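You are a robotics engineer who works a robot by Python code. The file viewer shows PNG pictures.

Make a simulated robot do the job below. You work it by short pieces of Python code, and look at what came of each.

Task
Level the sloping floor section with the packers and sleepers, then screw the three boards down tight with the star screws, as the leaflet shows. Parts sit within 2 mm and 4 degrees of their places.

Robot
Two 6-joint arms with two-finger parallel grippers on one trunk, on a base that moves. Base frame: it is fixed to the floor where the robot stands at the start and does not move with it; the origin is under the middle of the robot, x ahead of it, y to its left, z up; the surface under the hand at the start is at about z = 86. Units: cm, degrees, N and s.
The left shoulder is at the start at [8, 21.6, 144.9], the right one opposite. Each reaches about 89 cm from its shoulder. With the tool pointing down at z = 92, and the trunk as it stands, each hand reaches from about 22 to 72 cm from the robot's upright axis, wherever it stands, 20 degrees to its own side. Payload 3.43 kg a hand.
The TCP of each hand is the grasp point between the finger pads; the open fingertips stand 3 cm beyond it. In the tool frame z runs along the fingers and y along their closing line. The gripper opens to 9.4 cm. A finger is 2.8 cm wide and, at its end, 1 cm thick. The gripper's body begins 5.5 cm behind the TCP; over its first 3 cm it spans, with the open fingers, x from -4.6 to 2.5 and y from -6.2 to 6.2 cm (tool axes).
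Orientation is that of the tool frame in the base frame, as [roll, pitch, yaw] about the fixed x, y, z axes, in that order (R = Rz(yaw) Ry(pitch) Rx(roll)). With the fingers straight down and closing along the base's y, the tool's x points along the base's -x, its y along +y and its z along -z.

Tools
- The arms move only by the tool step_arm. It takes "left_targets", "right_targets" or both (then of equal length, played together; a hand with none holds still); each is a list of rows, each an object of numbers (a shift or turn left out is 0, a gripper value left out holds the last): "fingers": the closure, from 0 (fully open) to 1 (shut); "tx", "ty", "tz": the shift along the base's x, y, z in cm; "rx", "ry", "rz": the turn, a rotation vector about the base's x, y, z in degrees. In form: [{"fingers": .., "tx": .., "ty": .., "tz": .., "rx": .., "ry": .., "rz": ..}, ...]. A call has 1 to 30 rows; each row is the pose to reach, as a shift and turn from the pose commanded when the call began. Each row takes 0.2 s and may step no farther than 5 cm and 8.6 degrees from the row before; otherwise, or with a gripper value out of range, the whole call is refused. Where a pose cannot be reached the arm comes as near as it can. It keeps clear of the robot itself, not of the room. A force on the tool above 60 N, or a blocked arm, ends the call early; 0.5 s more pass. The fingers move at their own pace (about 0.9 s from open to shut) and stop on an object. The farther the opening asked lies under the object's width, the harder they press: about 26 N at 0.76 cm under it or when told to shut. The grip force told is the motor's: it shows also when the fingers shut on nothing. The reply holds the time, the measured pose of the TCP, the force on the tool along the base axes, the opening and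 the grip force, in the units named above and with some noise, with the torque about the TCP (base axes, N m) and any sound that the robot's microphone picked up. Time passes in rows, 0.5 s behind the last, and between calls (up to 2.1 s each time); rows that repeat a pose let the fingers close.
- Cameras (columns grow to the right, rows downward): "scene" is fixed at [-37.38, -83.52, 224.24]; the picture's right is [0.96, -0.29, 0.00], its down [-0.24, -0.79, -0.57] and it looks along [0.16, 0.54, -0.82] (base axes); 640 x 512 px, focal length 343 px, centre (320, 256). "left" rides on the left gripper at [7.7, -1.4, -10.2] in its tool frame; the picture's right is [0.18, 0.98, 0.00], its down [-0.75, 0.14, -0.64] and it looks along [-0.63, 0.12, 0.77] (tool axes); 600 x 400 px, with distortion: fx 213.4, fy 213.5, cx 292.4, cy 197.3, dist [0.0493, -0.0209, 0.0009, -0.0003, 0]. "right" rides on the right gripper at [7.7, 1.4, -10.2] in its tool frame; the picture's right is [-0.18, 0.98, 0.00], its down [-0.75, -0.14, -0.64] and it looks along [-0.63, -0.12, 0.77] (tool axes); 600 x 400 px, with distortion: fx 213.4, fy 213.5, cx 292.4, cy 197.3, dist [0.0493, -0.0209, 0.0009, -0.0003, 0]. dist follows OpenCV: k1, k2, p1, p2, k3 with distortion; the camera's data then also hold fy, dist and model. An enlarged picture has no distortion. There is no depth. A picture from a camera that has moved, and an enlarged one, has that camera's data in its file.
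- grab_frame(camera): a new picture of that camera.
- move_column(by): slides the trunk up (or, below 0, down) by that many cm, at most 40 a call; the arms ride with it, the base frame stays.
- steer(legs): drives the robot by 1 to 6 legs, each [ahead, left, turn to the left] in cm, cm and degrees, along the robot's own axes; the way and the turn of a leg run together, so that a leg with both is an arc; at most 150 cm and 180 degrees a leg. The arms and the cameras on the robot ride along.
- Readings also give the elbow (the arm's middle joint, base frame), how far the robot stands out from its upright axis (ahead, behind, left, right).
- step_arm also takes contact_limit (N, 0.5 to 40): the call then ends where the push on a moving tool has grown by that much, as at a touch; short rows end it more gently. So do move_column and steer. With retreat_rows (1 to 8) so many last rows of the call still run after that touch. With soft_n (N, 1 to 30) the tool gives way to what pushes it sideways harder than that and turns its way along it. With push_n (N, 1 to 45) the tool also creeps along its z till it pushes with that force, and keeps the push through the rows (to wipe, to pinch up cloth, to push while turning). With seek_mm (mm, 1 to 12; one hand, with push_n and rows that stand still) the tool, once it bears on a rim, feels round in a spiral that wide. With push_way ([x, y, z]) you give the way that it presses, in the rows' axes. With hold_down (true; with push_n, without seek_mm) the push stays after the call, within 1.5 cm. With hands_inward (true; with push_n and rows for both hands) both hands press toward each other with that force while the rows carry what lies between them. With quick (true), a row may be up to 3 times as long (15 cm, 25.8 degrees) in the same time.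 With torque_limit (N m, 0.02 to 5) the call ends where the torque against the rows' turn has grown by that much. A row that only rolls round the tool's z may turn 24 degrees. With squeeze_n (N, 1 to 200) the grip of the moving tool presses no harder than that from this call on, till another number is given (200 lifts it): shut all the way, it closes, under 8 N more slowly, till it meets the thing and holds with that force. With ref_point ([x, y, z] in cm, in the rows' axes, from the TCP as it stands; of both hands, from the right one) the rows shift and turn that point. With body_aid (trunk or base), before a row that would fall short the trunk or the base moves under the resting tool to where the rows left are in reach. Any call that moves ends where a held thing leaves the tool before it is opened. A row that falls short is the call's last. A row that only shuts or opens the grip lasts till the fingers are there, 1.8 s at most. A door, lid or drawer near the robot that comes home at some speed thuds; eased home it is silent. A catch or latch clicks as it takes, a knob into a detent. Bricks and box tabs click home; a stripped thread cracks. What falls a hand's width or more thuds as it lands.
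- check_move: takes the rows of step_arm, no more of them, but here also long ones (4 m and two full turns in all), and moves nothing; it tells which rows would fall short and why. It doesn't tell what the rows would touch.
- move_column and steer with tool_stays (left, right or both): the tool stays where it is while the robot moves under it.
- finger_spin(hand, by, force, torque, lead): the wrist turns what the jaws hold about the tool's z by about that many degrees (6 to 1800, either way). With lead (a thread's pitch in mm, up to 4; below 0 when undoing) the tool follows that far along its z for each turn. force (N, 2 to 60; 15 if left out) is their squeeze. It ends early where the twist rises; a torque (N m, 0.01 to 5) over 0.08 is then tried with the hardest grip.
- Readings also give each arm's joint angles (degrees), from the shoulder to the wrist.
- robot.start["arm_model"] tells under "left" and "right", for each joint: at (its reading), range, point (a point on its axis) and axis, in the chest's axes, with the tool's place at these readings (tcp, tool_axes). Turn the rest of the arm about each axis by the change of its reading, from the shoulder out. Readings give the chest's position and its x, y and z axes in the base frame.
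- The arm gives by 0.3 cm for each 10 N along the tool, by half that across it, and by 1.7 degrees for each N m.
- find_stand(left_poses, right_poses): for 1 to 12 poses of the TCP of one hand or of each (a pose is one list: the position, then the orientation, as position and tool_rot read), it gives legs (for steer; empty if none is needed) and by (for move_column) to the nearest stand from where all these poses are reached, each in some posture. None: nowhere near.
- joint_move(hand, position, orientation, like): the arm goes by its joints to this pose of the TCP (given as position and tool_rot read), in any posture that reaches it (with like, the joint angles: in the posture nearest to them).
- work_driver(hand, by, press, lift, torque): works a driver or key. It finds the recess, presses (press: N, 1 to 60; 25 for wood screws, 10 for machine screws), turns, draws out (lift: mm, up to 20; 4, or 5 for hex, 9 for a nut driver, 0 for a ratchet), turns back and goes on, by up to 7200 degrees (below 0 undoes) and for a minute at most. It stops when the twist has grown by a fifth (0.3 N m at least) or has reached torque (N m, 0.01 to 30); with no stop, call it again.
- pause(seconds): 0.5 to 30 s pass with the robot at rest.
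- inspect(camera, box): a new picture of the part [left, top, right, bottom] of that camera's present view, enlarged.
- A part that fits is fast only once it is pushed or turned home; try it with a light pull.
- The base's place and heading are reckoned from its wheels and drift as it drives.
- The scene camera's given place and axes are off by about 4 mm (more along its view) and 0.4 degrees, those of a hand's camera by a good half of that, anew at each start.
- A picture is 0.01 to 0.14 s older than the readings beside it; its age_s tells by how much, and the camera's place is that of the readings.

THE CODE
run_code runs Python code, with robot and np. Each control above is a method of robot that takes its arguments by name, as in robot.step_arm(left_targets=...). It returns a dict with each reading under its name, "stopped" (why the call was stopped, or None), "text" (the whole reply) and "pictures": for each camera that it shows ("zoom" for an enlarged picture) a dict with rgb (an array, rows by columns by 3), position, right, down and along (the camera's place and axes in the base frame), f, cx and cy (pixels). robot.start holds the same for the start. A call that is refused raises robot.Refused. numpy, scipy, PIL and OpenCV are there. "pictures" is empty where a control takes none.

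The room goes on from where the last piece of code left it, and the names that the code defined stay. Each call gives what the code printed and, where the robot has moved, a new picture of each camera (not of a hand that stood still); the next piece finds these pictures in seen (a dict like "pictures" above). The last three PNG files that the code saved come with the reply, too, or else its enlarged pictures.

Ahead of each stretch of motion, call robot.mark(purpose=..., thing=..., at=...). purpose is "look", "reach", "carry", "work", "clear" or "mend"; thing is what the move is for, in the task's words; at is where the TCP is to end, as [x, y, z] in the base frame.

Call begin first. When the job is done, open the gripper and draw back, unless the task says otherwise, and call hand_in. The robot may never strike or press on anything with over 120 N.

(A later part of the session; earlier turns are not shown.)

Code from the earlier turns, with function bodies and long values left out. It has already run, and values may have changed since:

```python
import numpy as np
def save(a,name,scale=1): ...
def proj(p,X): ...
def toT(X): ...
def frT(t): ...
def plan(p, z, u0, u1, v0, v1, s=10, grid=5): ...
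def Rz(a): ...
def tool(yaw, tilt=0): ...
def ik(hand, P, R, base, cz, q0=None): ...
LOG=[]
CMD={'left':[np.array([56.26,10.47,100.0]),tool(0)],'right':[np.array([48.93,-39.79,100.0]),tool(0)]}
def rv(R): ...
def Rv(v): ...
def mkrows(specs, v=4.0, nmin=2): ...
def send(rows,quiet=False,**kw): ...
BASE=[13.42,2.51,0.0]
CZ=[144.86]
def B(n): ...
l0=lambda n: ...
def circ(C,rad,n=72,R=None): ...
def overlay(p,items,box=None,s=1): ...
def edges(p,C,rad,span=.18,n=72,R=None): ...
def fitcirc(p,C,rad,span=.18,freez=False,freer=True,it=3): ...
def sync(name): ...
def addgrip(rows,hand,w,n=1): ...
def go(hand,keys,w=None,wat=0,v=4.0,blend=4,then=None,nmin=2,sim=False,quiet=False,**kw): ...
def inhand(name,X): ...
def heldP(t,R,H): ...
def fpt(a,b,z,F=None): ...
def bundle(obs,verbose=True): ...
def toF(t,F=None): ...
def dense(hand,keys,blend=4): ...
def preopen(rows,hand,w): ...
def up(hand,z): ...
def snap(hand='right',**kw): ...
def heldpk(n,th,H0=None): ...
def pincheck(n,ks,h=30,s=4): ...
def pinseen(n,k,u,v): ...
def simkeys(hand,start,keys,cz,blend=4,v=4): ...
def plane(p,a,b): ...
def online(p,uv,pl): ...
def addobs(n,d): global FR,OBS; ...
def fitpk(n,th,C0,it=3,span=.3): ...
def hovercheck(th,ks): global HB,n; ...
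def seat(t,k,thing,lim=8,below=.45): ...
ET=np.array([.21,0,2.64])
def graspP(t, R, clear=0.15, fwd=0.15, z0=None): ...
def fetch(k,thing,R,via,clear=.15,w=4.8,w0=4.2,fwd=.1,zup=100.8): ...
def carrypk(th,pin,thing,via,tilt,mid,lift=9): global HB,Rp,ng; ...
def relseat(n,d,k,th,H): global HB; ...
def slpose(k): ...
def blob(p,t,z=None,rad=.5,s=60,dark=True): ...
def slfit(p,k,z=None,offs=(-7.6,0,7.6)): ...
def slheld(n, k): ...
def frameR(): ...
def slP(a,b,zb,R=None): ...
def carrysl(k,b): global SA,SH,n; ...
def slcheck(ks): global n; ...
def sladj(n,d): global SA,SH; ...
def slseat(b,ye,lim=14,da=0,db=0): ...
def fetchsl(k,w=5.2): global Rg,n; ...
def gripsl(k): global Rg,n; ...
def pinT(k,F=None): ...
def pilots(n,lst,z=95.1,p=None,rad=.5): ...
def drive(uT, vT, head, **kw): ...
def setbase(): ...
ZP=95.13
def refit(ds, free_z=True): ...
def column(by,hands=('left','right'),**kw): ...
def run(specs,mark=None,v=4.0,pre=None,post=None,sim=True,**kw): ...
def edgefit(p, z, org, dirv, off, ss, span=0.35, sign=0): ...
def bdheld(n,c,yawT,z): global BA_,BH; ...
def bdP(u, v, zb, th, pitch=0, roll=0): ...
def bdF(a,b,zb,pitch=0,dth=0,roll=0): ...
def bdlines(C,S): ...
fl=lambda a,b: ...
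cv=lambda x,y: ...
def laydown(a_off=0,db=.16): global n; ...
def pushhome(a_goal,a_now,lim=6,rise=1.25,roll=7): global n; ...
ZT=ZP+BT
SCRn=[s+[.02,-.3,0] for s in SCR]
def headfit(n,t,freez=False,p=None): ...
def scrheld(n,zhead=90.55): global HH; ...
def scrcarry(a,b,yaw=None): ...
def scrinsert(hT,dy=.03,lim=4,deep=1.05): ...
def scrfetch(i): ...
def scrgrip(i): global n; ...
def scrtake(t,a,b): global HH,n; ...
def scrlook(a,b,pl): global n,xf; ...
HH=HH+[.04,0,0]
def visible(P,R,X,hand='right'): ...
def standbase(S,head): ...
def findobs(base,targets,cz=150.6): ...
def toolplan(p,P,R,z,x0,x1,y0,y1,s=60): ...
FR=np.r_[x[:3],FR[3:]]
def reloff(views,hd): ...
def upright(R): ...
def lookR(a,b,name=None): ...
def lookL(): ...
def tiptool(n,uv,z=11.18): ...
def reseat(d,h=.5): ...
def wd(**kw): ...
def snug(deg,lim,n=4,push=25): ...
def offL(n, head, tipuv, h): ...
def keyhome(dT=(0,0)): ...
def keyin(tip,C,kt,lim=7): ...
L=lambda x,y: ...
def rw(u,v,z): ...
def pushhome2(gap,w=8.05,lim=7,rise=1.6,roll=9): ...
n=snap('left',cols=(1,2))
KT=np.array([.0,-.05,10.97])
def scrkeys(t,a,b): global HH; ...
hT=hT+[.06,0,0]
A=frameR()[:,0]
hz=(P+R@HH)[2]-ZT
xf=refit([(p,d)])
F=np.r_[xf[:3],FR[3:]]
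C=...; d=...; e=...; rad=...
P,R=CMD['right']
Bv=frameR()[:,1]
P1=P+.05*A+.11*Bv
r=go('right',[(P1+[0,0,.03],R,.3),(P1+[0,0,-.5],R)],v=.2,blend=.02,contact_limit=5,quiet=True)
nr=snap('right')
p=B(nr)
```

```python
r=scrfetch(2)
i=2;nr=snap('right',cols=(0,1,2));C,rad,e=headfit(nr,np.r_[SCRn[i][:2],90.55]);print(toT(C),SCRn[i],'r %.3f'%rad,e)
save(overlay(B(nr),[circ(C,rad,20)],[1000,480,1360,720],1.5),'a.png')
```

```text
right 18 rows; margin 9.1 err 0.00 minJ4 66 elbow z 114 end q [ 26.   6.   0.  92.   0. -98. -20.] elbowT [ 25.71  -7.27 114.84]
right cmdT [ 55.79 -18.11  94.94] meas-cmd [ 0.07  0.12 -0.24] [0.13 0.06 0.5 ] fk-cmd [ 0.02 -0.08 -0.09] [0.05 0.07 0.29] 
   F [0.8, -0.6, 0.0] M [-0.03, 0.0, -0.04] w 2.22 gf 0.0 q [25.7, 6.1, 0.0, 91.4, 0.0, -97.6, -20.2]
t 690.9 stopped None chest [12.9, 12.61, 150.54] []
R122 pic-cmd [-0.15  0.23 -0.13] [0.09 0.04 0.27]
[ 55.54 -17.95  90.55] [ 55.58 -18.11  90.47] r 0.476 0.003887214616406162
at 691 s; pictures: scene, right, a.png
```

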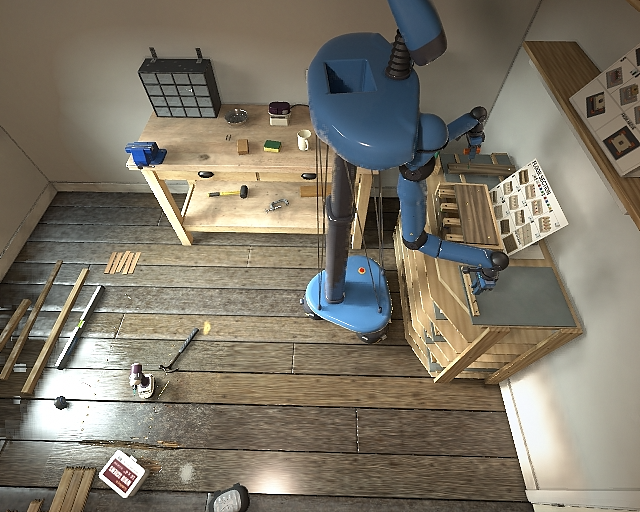

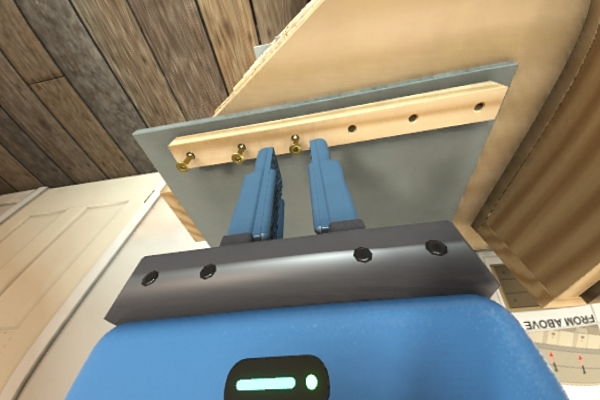

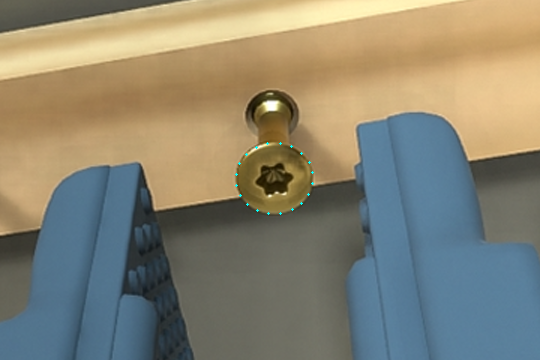

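```python
for j in range(i): SCRn[j]=SCRn[j]+(toT(C)-SCRn[i])*[.5,.5,0]
Rr=CMD['right'][1];Ps=np.r_[C[:2],90.55-.85]-Rr@ET-[.05,0,0];tS=toT(C)
r=go('right',[(Ps,Rr)],v=1.2,then=0);assert .7<r['right_grip_width']<.9
sr,Pe=scrkeys(tS,0,-5)
r=run({'right':sr},('carry','star screw',Pe))
hT=scrlook(0,-5,[(-7.6,5),(-7.6,-5),(-7.6,-15)])
p=B(n);C,rad,e=fitcirc(p,frT(hT),.5,span=.15,freer=False);print(toT(C)-hT,rad,e)
```

```text
right cmdT [ 55.71 -17.97  92.34] meas-cmd [-0.09  0.04 -0.11] [0.05 0.   0.06] fk-cmd [-0.   -0.11 -0.02] [-0.03  0.01 -0.05] 
   F [0.2, 0.4, 0.4] M [0.0, 0.04, 0.03] w 0.79 gf 25.8 q [25.6, 6.0, 0.0, 87.0, 0.0, -93.1, -20.1]
t 692.8 stopped None chest [12.91, 12.64, 150.54] []
R123 pic-cmd [-0.14 -0.02 -0.1 ] [-0.02  0.07 -0.18]
HH [ 0.12 -0.02  1.73]
right 16 rows; margin 6.7 err 0.00 minJ4 88 elbow z 114 end q [ -23.   19.    0.   88.    0. -108.   33.] elbowT [ 32.26   2.78 117.54]
right cmdT [ 59.65  18.05 103.16] meas-cmd [ 0.04  0.11 -0.09] [-0.11 -0.17 -0.21] fk-cmd [ 0.11 -0.12  0.06] [-0.2  -0.01 -0.05] 
   F [-0.1, 0.1, 0.5] M [-0.01, 0.01, 0.0] w 0.79 gf 25.8 q [-23.2, 19.5, 0.0, 88.2, -0.1, -107.8, 32.5]
t 696.4 stopped None chest [12.9, 12.64, 150.54] []
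R124 pic-cmd [-0.01  0.07  0.06] [-0.23 -0.03 -0.19]
-7.6 5 not seen
-7.6 -5 [-7.6  -4.83 95.13] dia 0.34
-7.6 -15 [ -7.66 -14.89  95.13] dia 0.34
refit [59.87 23.16 -3.82  0.1 ] res [-0.4 -0.2  0.4  0.1]
head [  0.07  -5.12 101.45]
[0.09 0.08 0.  ] 0.5 0.01866836451662089
at 696 s; pictures: scene, right, a.png
```

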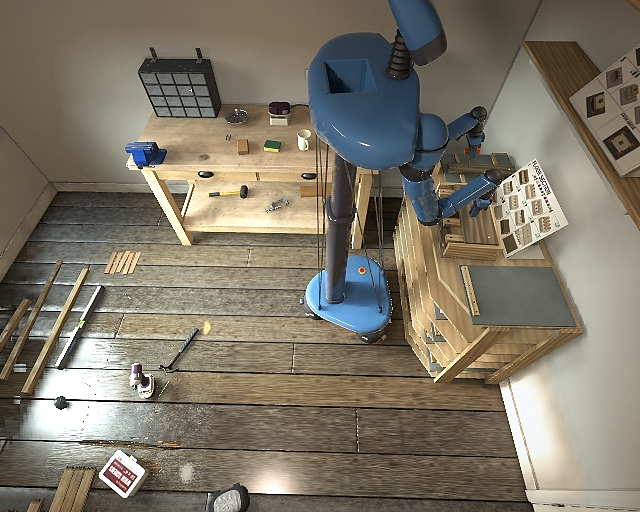

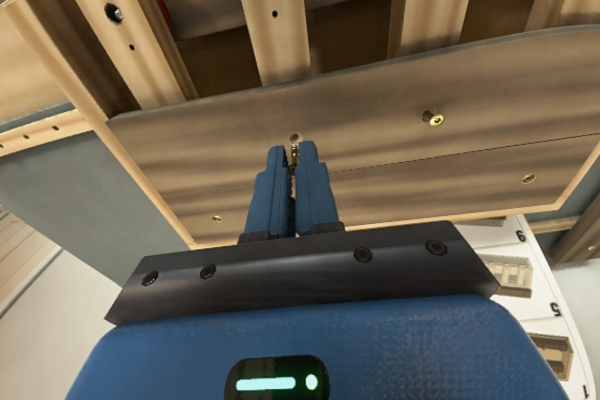

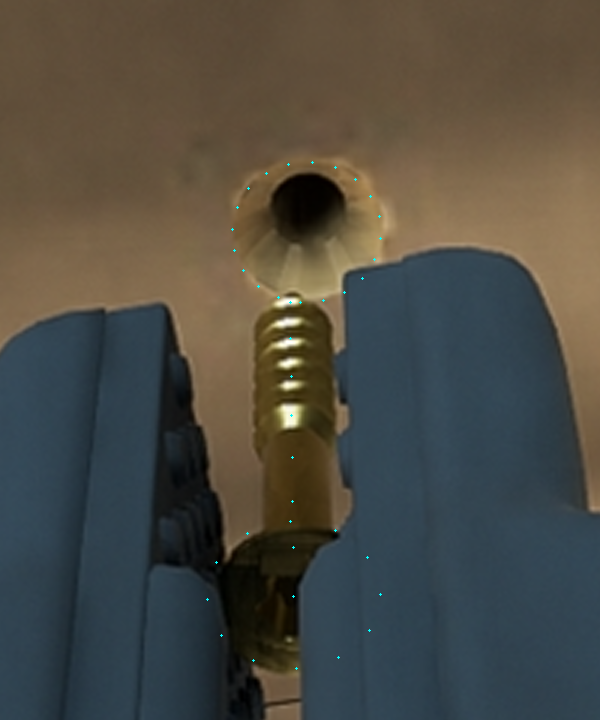

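```python
hT=hT+[-.04,.01,0];r=scrinsert(hT,deep=1.0,lim=5)
nr=snap('right');p=B(nr);save(plan(p,ZT,55,70,2,44,s=30,grid=0),'a.png');save(overlay(B(nr),[circ(frT(hT),.5,20)],[1060,500,1300,760],3),'b.png')
```

```text
CMD reset right
t 699.7 stopped stopped in row 13 (right hand): the force on the tool changed by as much as was asked; the commanded pose now lies on the row's line, as far along as the tool got chest [12.89, 12.65, 150.54] ["stopped in row 13 (right hand): the force on the tool changed by as much as was asked; the commanded pose now lies on the row's line, as far along as the tool got"]
F [0.1, 0.5, 1.5] w 0.79 head over board 1.16
R125 pic-cmd [-0.15 -0.05  0.08] [ 0.09  0.01 -0.2 ]
at 700 s; pictures: scene, right, a.png, b.png
```

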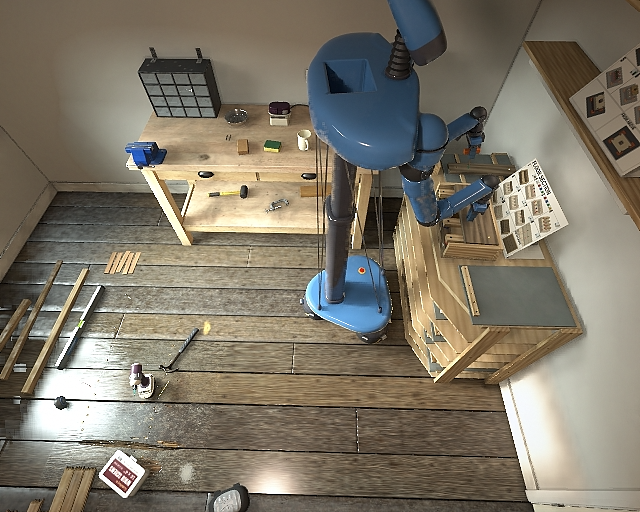

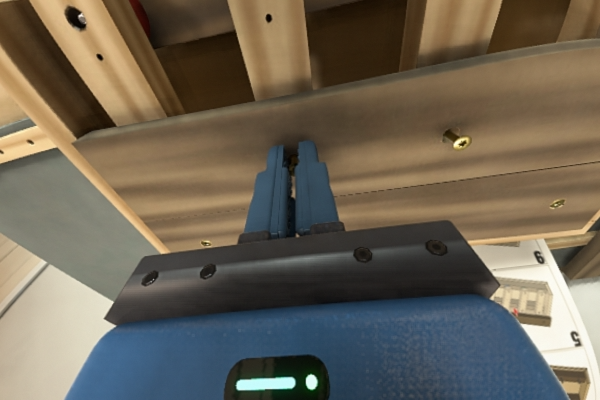

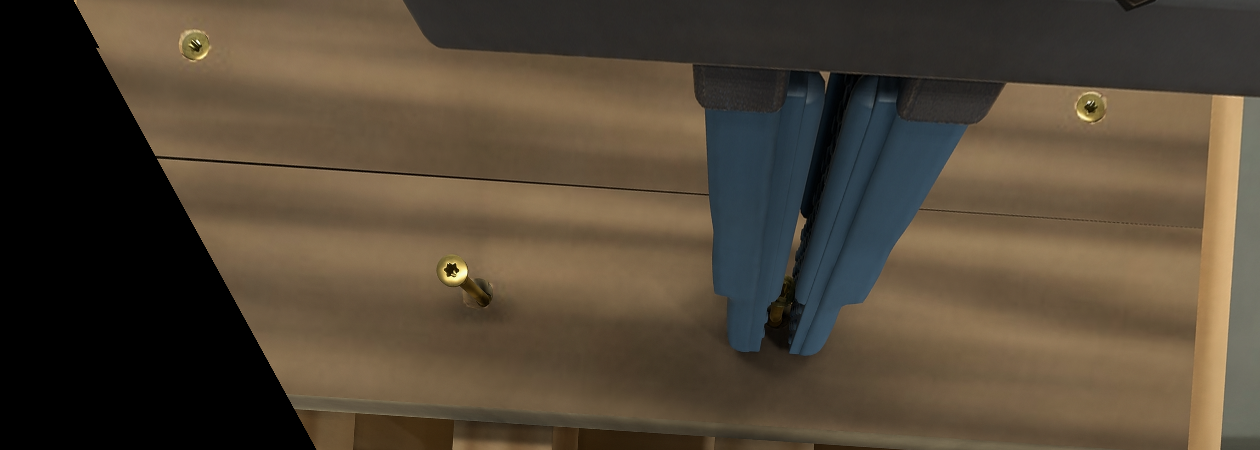

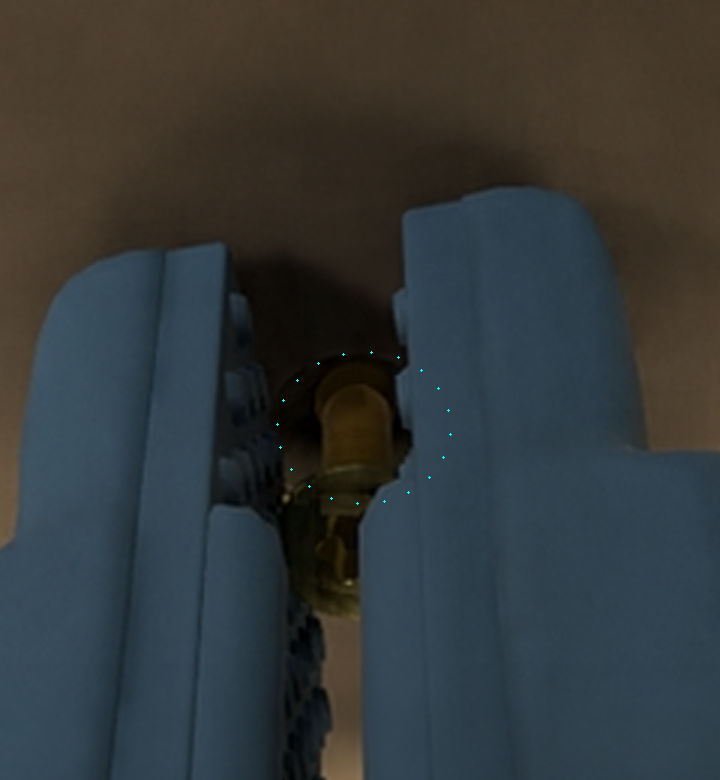

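```python
def scrleave(t=(55,-9,105),R_=None):
    P,R=CMD['right'];tt=toT(P);Re=tool(-4,18) if R_ is None else R_
    keys=[(P+[0,0,3.2],R,.5),(frT([tt[0]-2,tt[1]-8,104.5]),Rv(-8*R[:,1])@R),(frT(t),Re)]
    return run({'right':dict(keys=keys,blend=[1.2,4])},('clear','star screw',frT(t)),pre=('right',2.2))
r=scrleave()
```

```text
right 12 rows; margin 6.9 err 0.00 minJ4 84 elbow z 114 end q [ 17.  -5.   0. 121.   8. -99. -23.] elbowT [ 19.16  -4.83 114.08]
right cmdT [ 55.  -9. 105.] meas-cmd [-0.05  0.25 -0.05] [ 0.27 -0.22  0.09] fk-cmd [ 0.05  0.05 -0.01] [ 0.3  -0.2   0.16] 
   F [-1.1, 0.9, -1.2] M [-0.01, -0.04, 0.0] w 2.2 gf 0.0 q [16.8, -5.1, 0.0, 120.7, 8.0, -99.1, -22.7]
t 702.9 stopped None chest [12.9, 12.63, 150.54] []
at 703 s; pictures: scene, right, a.png
```

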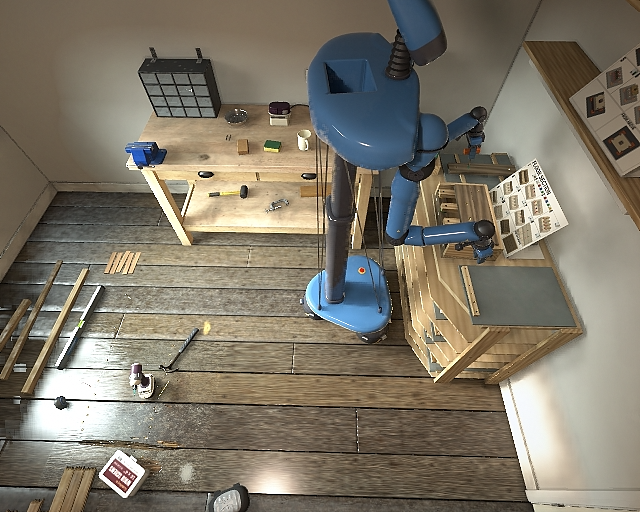

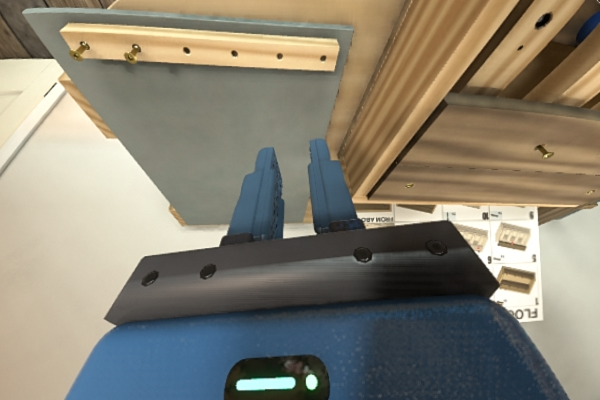

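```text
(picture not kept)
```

```python
Re=tool(28,0);Pe=frT(fpt(0,5,99.5))-Re@KT
robot.mark(purpose='carry',thing='star key',at=Pe.tolist())
c=toT([BASE[0],BASE[1],0]);r=drive(c[0]-7.5,c[1]-.4,BASE[2])
def settle(s=2):
    r=robot.pause(seconds=s);LOG.append(r);ax=np.array(r['chest axes']);hd=np.degrees(np.arctan2(ax[0][1],ax[0][0]))
    old=list(BASE);BASE[:]=[r['robot x, y, heading'][0],r['robot x, y, heading'][1],hd];print('base',old,'->',BASE,r['chest position']);return r
print(LOG[-1]['text'][-500:])
print(ik('left',Pe,Re,BASE,CZ[0])[:3])
save(np.zeros((8,8,3)),'a.png')
```

```text
leg [-7.5   0.36] 0.0
left cmdT [ 54.79  50.84 111.  ] meas-cmd [-0.12 -0.24  0.21] [-0.28 -0.54 -0.28] fk-cmd [-0.01 -0.19  0.08] [-0.18 -0.13 -0.27] 
   F [-0.1, -0.3, -0.7] M [-0.03, -0.01, 0.03] w 2.57 gf 25.5 q [10.2, 21.8, 0.0, 98.6, 3.7, -108.7, -14.7]
right cmdT [ 46.85  -9.16 105.  ] meas-cmd [ 0.13 -0.13  0.05] [ 0.16 -0.41  0.01] fk-cmd [ 0.05  0.05 -0.02] [ 0.21 -0.11 -0.02] 
   F [0.1, -0.1, 0.1] M [0.03, -0.04, 0.0] w 2.2 gf 0.1 q [16.7, -5.1, 0.0, 120.7, 7.8, -99.1, -22.5]
t 704.6 stopped None chest [5.18, 14.79, 150.45] []
base [5.73, 14.22, -12.0] T [ 0.43 15.69  0.  ] -12.145979752766609
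: [179.8, 18.4, 176.0]
right_ft_force: [0.1, -0.1, 0.1]
right_ft_torque: [0.03, -0.04, 0.0]
right_grip_width: 2.2
right_grip_force: 0.1
right_joint angles: [16.7, -5.1, 0.0, 120.7, 7.8, -99.1, -22.5]
right_elbow: [9.43, -8.34, 114.27]
trunk travel left (down, up): [-83.6, 0.4]
robot x, y, heading: [5.73, 14.22, -12.0]
stands out: [60.6, 40.0, 37.4, 38.0]
chest position: [5.18, 14.79, 150.45]
chest axes: [[0.9776, -0.2104, 0.0052], [0.2104, 0.9776, -0.0002], [-0.005, 0.0013, 1.0]]
stops so far: 2
(array([ -16.25,   35.12,    0.  ,   75.95,    0.  , -111.08,   56.41]), 2.9824931414581735e-14, 3.9174857420179876)
at 705 s; pictures: scene, right, left, a.png
```

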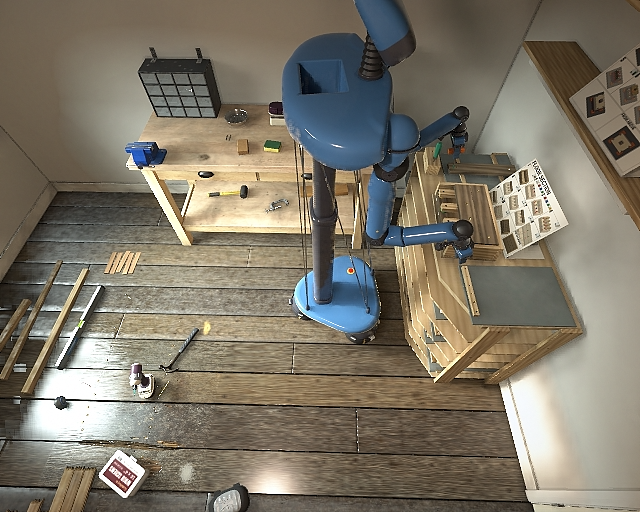

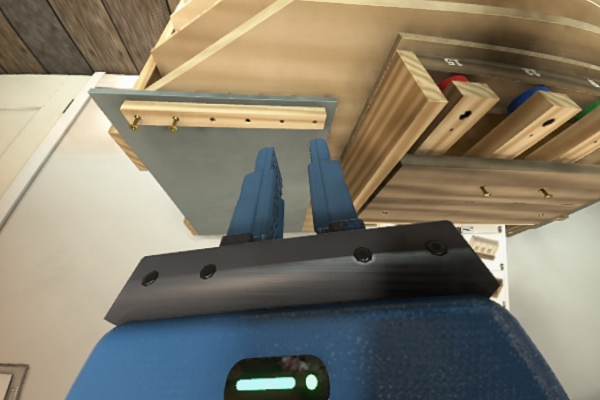

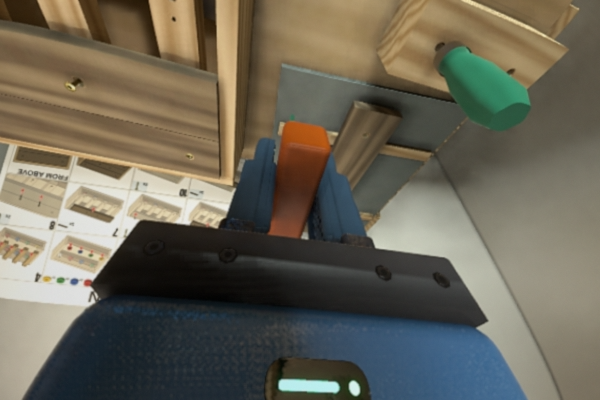

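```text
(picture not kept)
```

```python
def rebase():
    r=LOG[-1];old=list(BASE);ax=np.array(r['chest axes']);hd=np.degrees(np.arctan2(ax[0][1],ax[0][0]))
    BASE[:]=[r['robot x, y, heading'][0],r['robot x, y, heading'][1],hd]
    for h in CMD:
        CMD[h][0]=Rz(hd-old[2])@(CMD[h][0]-[old[0],old[1],0])+[BASE[0],BASE[1],0];CMD[h][1]=Rz(hd-old[2])@CMD[h][1]
    print('base',BASE,'chest',r['chest position'],ax[2])
rebase()
Pe=frT(fpt(0,5,99.6))-Re@KT
r=run({'left':dict(keys=[(frT([59.5,38,112]),tool(12,5)),(Pe+[0,0,1],Re),(Pe,Re,.5)],blend=[4,.8])},v=3)
rebase()
n=lookL();nr=lookR(0,5)
```

```text
base [5.73, 14.22, np.float64(-12.145979752766609)] chest [5.18, 14.79, 150.45] [-0.01  0.    1.  ]
left 13 rows; margin 1.1 err 0.00 minJ4 78 elbow z 118 end q [ -16.   34.    0.   78.    0. -112.   56.] elbowT [ 29.77  33.47 122.55]
left cmdT [ 60.1   28.06 110.57] meas-cmd [ 0.16  0.17 -0.07] [ 0.05 -0.31 -0.4 ] fk-cmd [ 0.   -0.18  0.05] [ 0.02 -0.36 -0.58] 
   F [0.6, 1.5, -0.5] M [0.02, 0.0, 0.01] w 2.57 gf 25.7 q [-16.2, 34.0, 0.0, 78.2, -0.2, -111.9, 55.7]
t 707.4 stopped None chest [5.78, 14.53, 150.36] []
base [5.72, 14.22, np.float64(-12.145979752766609)] chest [5.78, 14.53, 150.36] [0. 0. 1.]
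L126 pic-cmd [0.17 0.22 0.05] [-0.06 -0.32 -0.46]
L126 [1115, 421, 1235, 521] tip [ 0.13  5.06 99.62]
R127 pic-cmd [ 0.02  0.49 -0.17] [ 0.34 -0.11 -0.01]
R127 [2100, 721, 2230, 851]
at 707 s; pictures: scene, right, left, a.png, b.png
```

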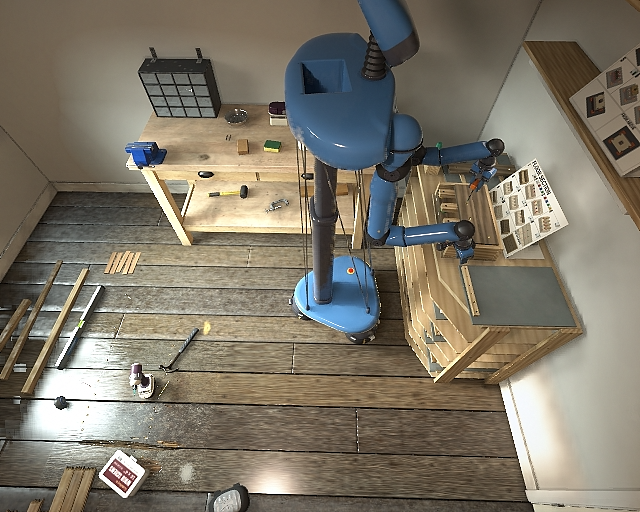

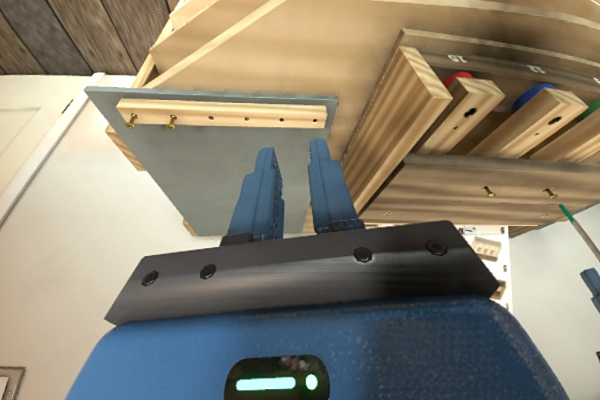

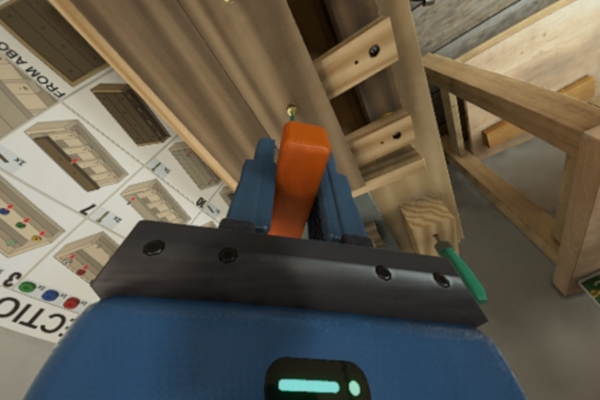

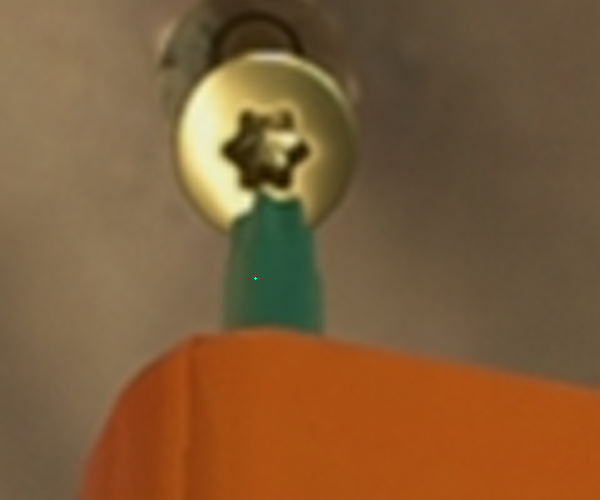

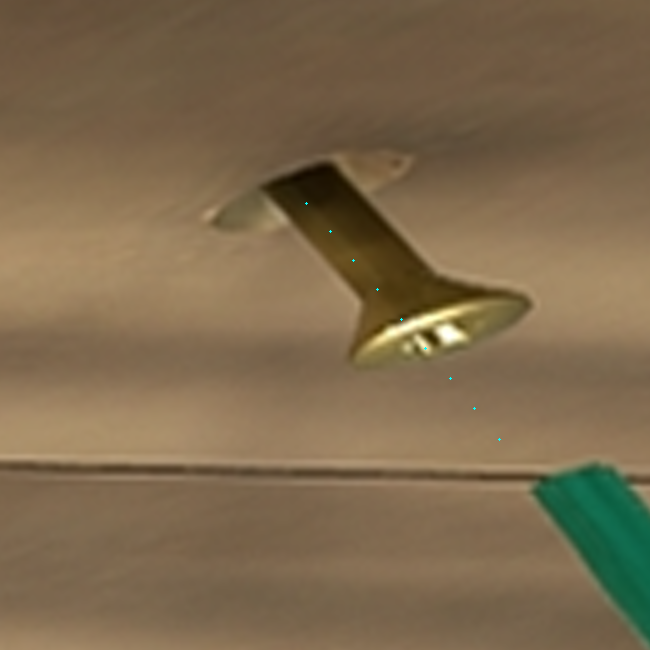

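```python
hd=frT(fpt(0,5,98.25))
d=reloff([(B('L126'),np.array([1168.2,451]),(1169.4,468.2),1),(B('R127'),np.array([2188.2,786.6]),(2214.4,816.2),1)],hd)
print(tiptool('L126',(1169.4,468.2),KT[2]))
assert abs(d[0])<.4 and abs(d[1])<.4 and 1<d[2]<1.6
KT=np.array([.1,-.03,10.97])
reseat(d);r=wd();n=lookL();nr=lookR(0,5)
```

```text
tip-head [-0.03  0.03  1.24] res [ 0.07 -0.   -0.06  0.05]
[ 0.21  0.01 10.97]
t 708.3 stopped None chest [5.79, 14.49, 150.36] []
{'stopped': None, 'left_position': [65.93, 8.08, 108.76], 'left_tool_rot': [-179.8, 0.7, 26.6], 'left_ft_force': [-0.4, -0.1, -0.9], 'left_ft_torque': [-0.02, 0.0, -0.02], 'left_grip_width': 2.57, 'left_grip_force': 26.0, 'left_joint angles': [-16.0, 33.9, 0.0, 75.2, 0.5, -109.7, -125.2]}
['clock: 774.5', 'stops so far: 2', 'turned: 905.0']
L128 pic-cmd [ 0.05 -0.04 -1.1 ] [  1.32   0.41 179.11]
L128 [1117, 417, 1237, 517] tip [ 0.02  4.94 97.86]
R129 pic-cmd [-0.01  0.23 -0.05] [0.14 0.01 0.01]
R129 [2101, 718, 2231, 848]
at 775 s; pictures: scene, left, a.png, b.png
```

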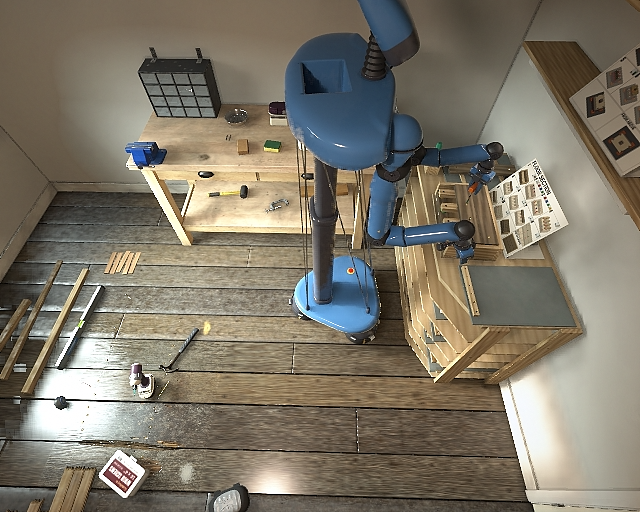

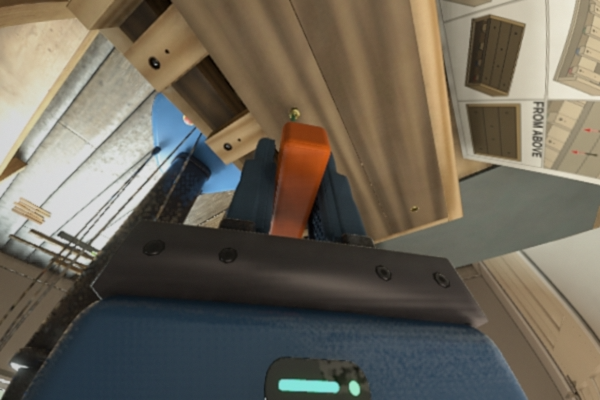

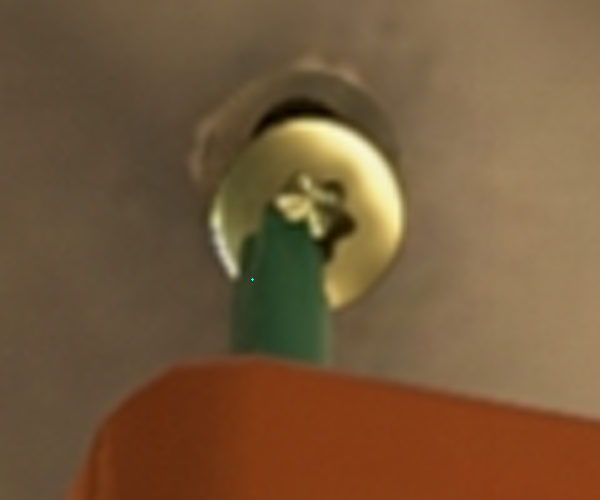

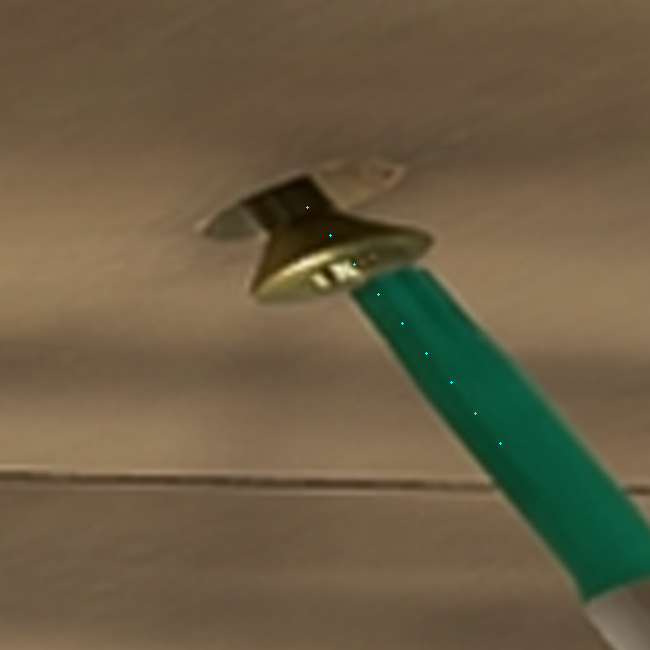

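```python
def off2(a,b,z,hl,tl,hr,tr):
    # pixel places read off the two enlarged pictures (5x) of the last lookL / lookR
    bl=np.array(BOX['L'][:2]);br=np.array(BOX['R'][:2]);f=lambda q,b_:b_+np.array(q)/5
    print('kt',tiptool(BOX['nl'],f(tl,bl),KT[2]))
    return reloff([(B(BOX['nl']),f(hl,bl),f(tl,bl),1),(B(BOX['nr']),f(hr,br),f(tr,br),1)],frT(fpt(a,b,z)))
BOX={'L':[1117,417],'R':[2101,718],'nl':'L128','nr':'R129'}
def lookR(a,b):
    nr=snap('right',cols=(2,3));p=B(nr);q=proj(p,frT(fpt(a,b,97.03)))[0];box=[int(q[0])-50,int(q[1])-35,int(q[0])+80,int(q[1])+75]
    save(overlay(p,[np.array([frT(fpt(a,b,z)) for z in np.arange(97.03,99.04,.25)])],box=box,s=5),'b.png');BOX['R']=box;BOX['nr']=nr;return nr
def lookL():
    n=snap('left',cols=(1,2));p=B(n);P,R=CMD['left'];tip=P+R@KT;box=[1115,410,1235,505]
    save(overlay(p,[tip[None]],box=box,s=5),'a.png');BOX['L']=box;BOX['nl']=n;print('tip',toF(toT(tip)));return n
d=off2(0,5,97.6,(307,215),(281,246),(342,266),(388,279))
assert np.abs(d).max()<.35
reseat(d);r=wd();n=lookL();nr=lookR(0,5)
```

```text
kt [ 0.28  0.09 10.97]
tip-head [-0.14  0.06  0.22] res [-0.25  0.02 -0.21  0.15]
t 775.2 stopped None chest [5.78, 14.5, 150.36] []
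{'stopped': None, 'left_position': [65.84, 8.08, 108.07], 'left_tool_rot': [179.9, 1.5, 27.7], 'left_ft_force': [-0.4, 0.4, -0.9], 'left_ft_torque': [-0.01, -0.01, 0.0], 'left_grip_width': 2.57, 'left_grip_force': 25.3, 'left_joint angles': [-15.7, 33.7, 0.0, 74.3, 1.3, -108.8, -124.0]}
['clock: 831.4', 'stops so far: 2', 'turned: 736.0']
L130 pic-cmd [ 0.06  0.35 -1.05] [-0.73  1.22  1.22]
tip [-0.11  4.84 97.17]
R131 pic-cmd [-0.11  0.26 -0.07] [0.16 0.02 0.01]
at 831 s; pictures: scene, left, a.png, b.png
```

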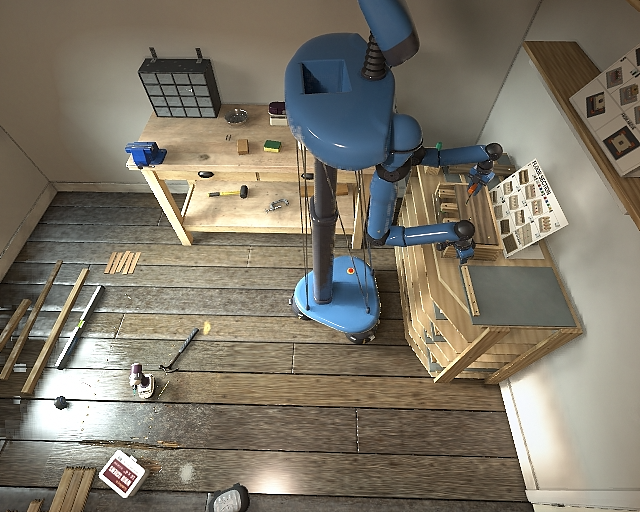

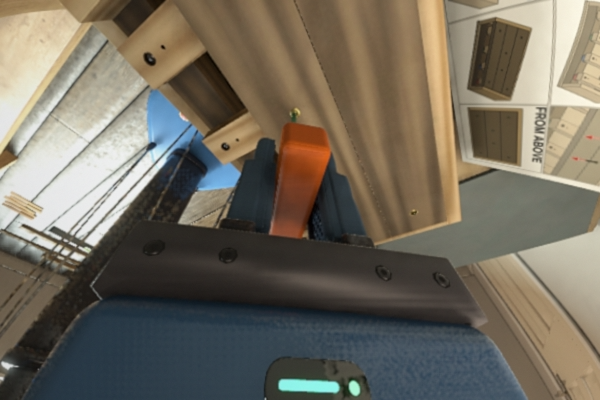

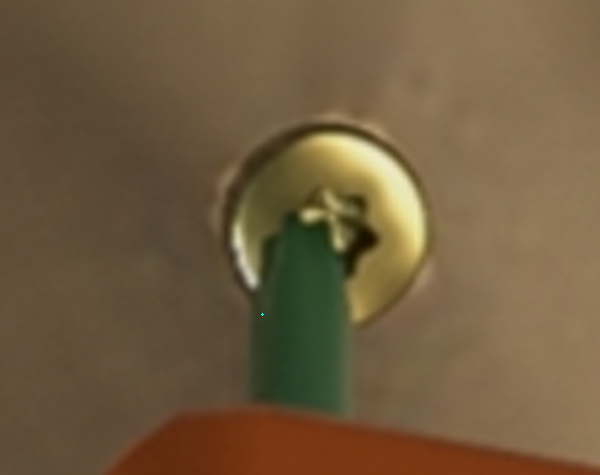

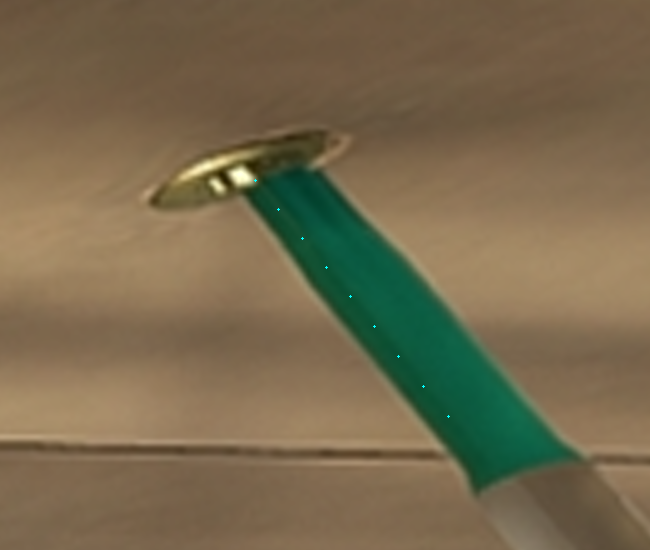

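```python
d=off2(0,5,97.05,(331,228),(302,250),(241,172),(283,181))
assert np.abs(d).max()<.35
KT=np.array([.3,.03,10.95])
reseat(d);r=wd(by=360);n=lookL();nr=lookR(0,5)
```

```text
kt [ 0.43  0.11 10.97]
tip-head [-0.12  0.08  0.17] res [-0.  0. -0.  0.]
t 832.1 stopped None chest [5.76, 14.49, 150.36] []
{'stopped': 'the grip bears no more twist', 'left_position': [66.21, 8.05, 107.53], 'left_tool_rot': [-180.0, 1.8, 91.8], 'left_ft_force': [-2.1, 0.7, 2.9], 'left_ft_torque': [0.07, 0.29, 0.01], 'left_grip_width': 2.58, 'left_grip_force': 26.1, 'left_joint angles': [-15.6, 33.0, 0.0, 74.5, 1.6, -106.7, -59.9]}
['clock: 881.5', 'stops so far: 2', 'turned: 51.0', 'stopped: the grip bears no more twist']
L132 pic-cmd [ 0.41  0.38 -0.88] [-1.64  0.99 64.22]
tip [ 0.33  4.95 96.66]
R133 pic-cmd [-0.03  0.26 -0.1 ] [0.14 0.02 0.  ]
at 882 s; pictures: scene, left, a.png, b.png
```

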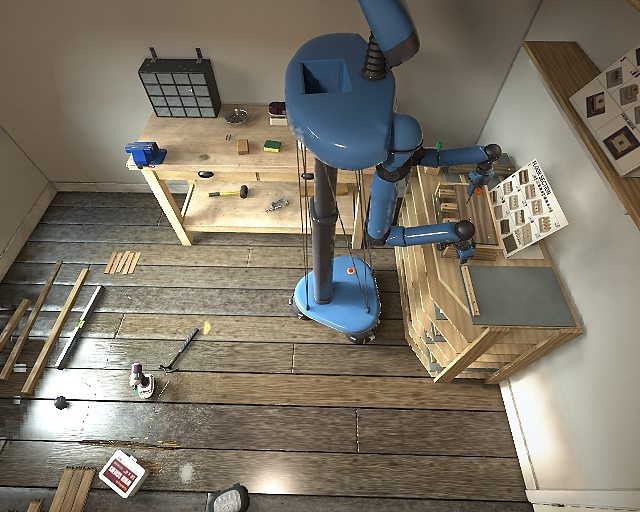

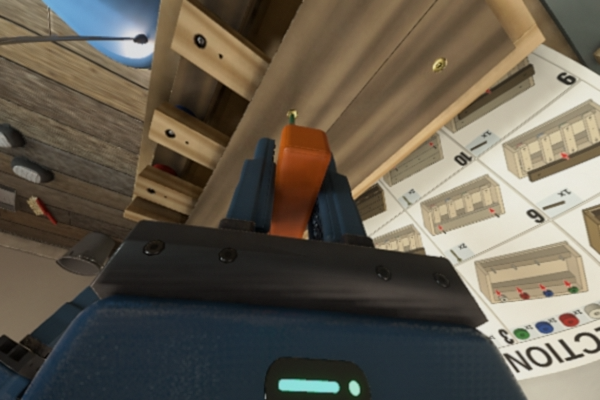

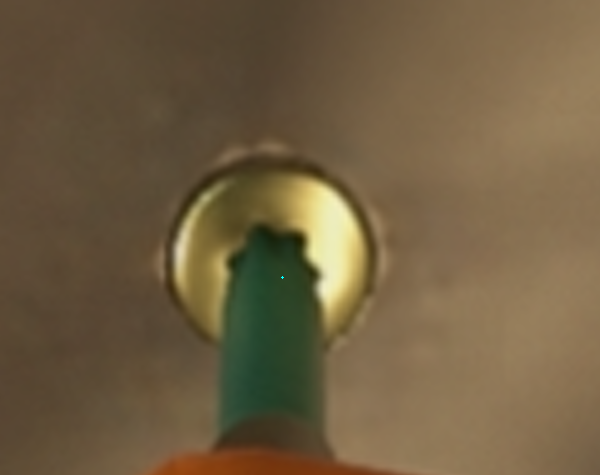

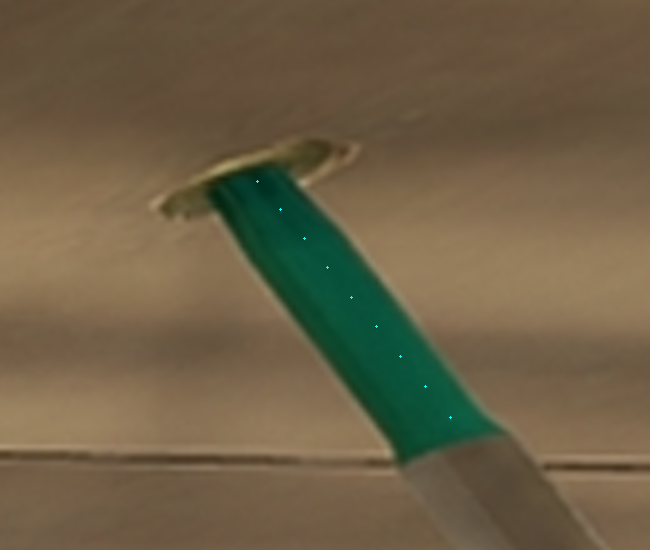

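```python
P,R=CMD['left'];zz=P[2]-96.98;print(zz,tiptool(n,(1169.4,461.6),zz),np.degrees(R.T@[0,0,-1.]))
r=LOG[-1];print(R.T@r['left_ft_force'],R.T@r['left_ft_torque'])
ims=[B(k)['rgb'][420:1000,1050:1400] for k in ('L126','L130',n)];save(np.hstack(ims),'a.png')
```

```text
10.633811547468369 [ 0.48 -0.05 10.63] [ 1.77  0.04 57.27]
[ 0.68 -2.08 -2.92] [ 0.29  0.08 -0.02]
at 882 s; pictures: a.png
```

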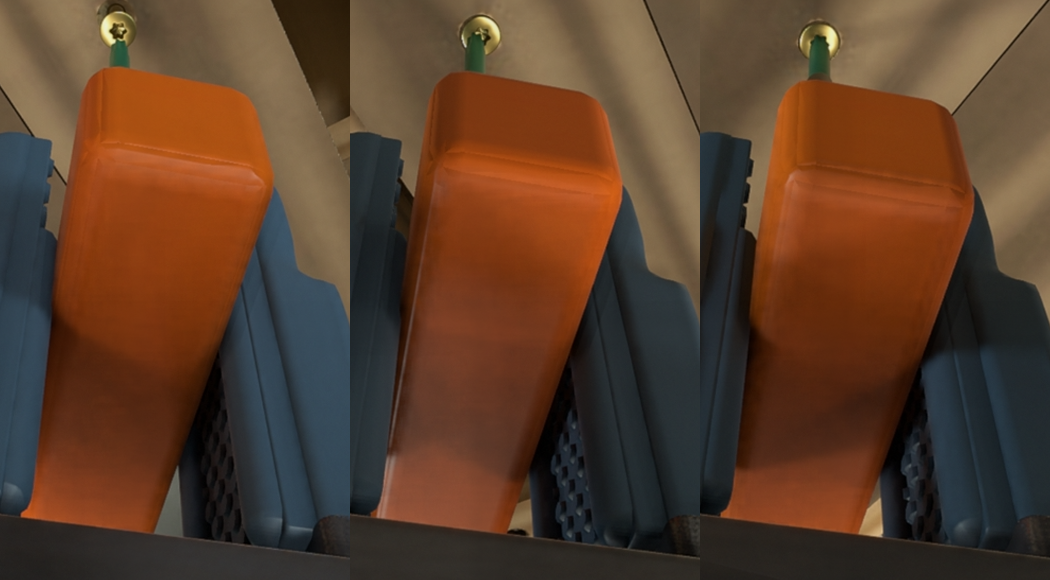

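```python
def rock(deg):
    r0=LOG[-1];P,R=CMD['left'];g=P+R@np.array([.1,0,-.9]);Gk=np.array([.1,0,-.9]);fy=float(np.array(r0['left_ft_force'])@R[:,1]);sh=.06*fy*R[:,1]
    R1=Rv(deg*R[:,1])@R;P1=g+sh+[0,0,-.05]-R1@Gk
    R2_=Rv(-2.0*R[:,1])@R1;P2=g+sh-.15*R[:,0]-R2_@Gk
    robot.mark(purpose='mend',thing='star key',at=P2.tolist())
    rows=mkrows({'left':dict(keys=[(P1,R1)])},v=4,nmin=5);rows2=mkrows({'left':dict(keys=[(P2,R2_)])},v=4,nmin=2)['left_targets']
    rows['left_targets']+=[rows['left_targets'][-1].copy(),rows2[-1]]
    return send(rows)
def keyto(a,b,yaw,z=99.6):
    P,R=CMD['left'];Re=tool(yaw,0);Pe=frT(fpt(a,b,z))-Re@KT
    mid=(P+Pe)/2;mid[2]=Pe[2]+.8;Rm=Rv(.5*rv(Re@upright(R).T))@upright(R)
    return run({'left':dict(keys=[(P+[0,0,1],R,.4),(P+[0,0,3.4],upright(R),.8),(mid,Rm),(Pe+[0,0,.6],Re),(Pe,Re,.5)],blend=[.3,1.5,3,.5])},('carry','star key',Pe))
r=rock(5.0);KT=np.array([0,0,10.85])
r=keyto(0,-5,18);n=lookL();nr=lookR(0,-5)
```

```text
left cmdT [ 60.34  27.84 107.61] meas-cmd [ 0.05  0.25 -0.04] [-0.12 -0.54 -0.59] fk-cmd [ 0.02 -0.22  0.06] [-0.05 -0.5  -0.65] 
   F [-1.1, 0.9, 1.5] M [0.02, 0.09, -0.01] w 2.57 gf 26.0 q [-16.8, 33.7, 0.0, 73.3, -1.3, -107.2, -60.2]
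t 883.3 stopped None chest [5.84, 14.6, 150.49] []
left 20 rows; margin 2.6 err 0.00 minJ4 72 elbow z 123 end q [ -26.   38.    0.   72.    0. -109.   56.] elbowT [ 30.25  28.87 124.05]
left cmdT [ 59.52  18.04 110.45] meas-cmd [ 0.14  0.16 -0.03] [ 0.38 -0.19 -0.3 ] fk-cmd [ 0.04 -0.25  0.03] [ 0.37 -0.31 -0.29] 
   F [0.4, -0.3, -1.7] M [-0.01, -0.05, 0.01] w 2.57 gf 25.8 q [-26.5, 37.9, 0.0, 71.0, -0.5, -108.9, 56.2]
t 887.8 stopped None chest [5.85, 14.51, 150.42] []
L134 pic-cmd [ 0.22  0.09 -0.19] [ 0.52 -0.16 -0.27]
tip [ 0.14 -4.93 99.56]
R135 pic-cmd [-0.07  0.25 -0.16] [ 0.17  0.05 -0.  ]
at 888 s; pictures: scene, left, a.png, b.png
```

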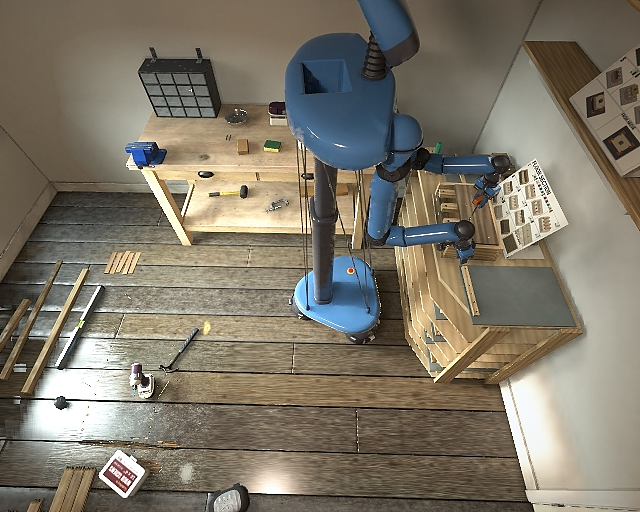

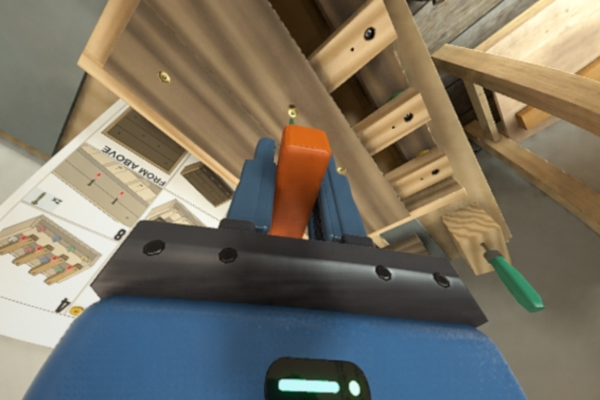

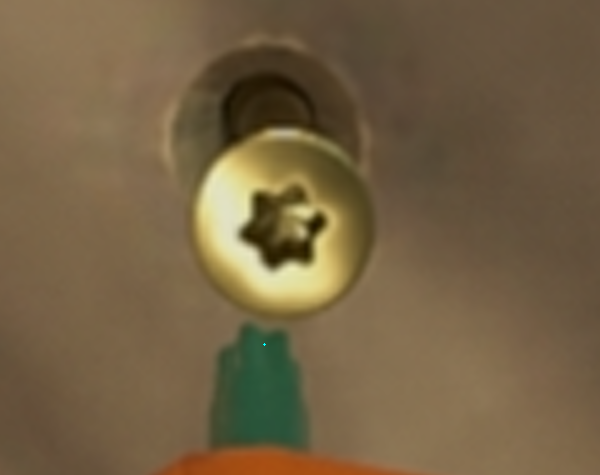

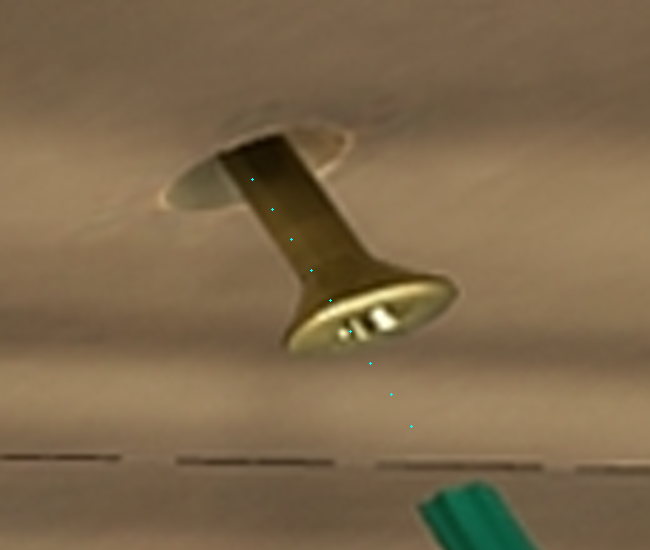

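```python
d=off2(0,-5,98.25,(283,224),(259,362),(371,314),(453,495))
assert np.abs(d[:2]).max()<.45 and 1<d[2]<1.6
reseat(d);r=wd();n=lookL();nr=lookR(0,-5)
```

```text
kt [-0.1   0.   10.85]
tip-head [ 0.26 -0.    1.27] res [-0.19  0.02  0.17 -0.12]
t 888.5 stopped None chest [5.84, 14.52, 150.42] []
{'stopped': None, 'left_position': [62.21, -1.1, 108.74], 'left_tool_rot': [-179.6, -0.8, 21.6], 'left_ft_force': [0.6, -0.3, -1.0], 'left_ft_torque': [0.0, -0.03, 0.02], 'left_grip_width': 2.57, 'left_grip_force': 26.5, 'left_joint angles': [-26.7, 37.0, 0.0, 69.5, -1.0, -106.4, -119.9]}
['clock: 947.4', 'stops so far: 2', 'turned: 706.0']
L136 pic-cmd [ 0.19  0.12 -0.83] [   1.01    0.96 -176.05]
tip [ 0.07 -4.86 97.93]
R137 pic-cmd [-0.04  0.25 -0.06] [0.11 0.   0.  ]
at 947 s; pictures: scene, left, a.png, b.png
```

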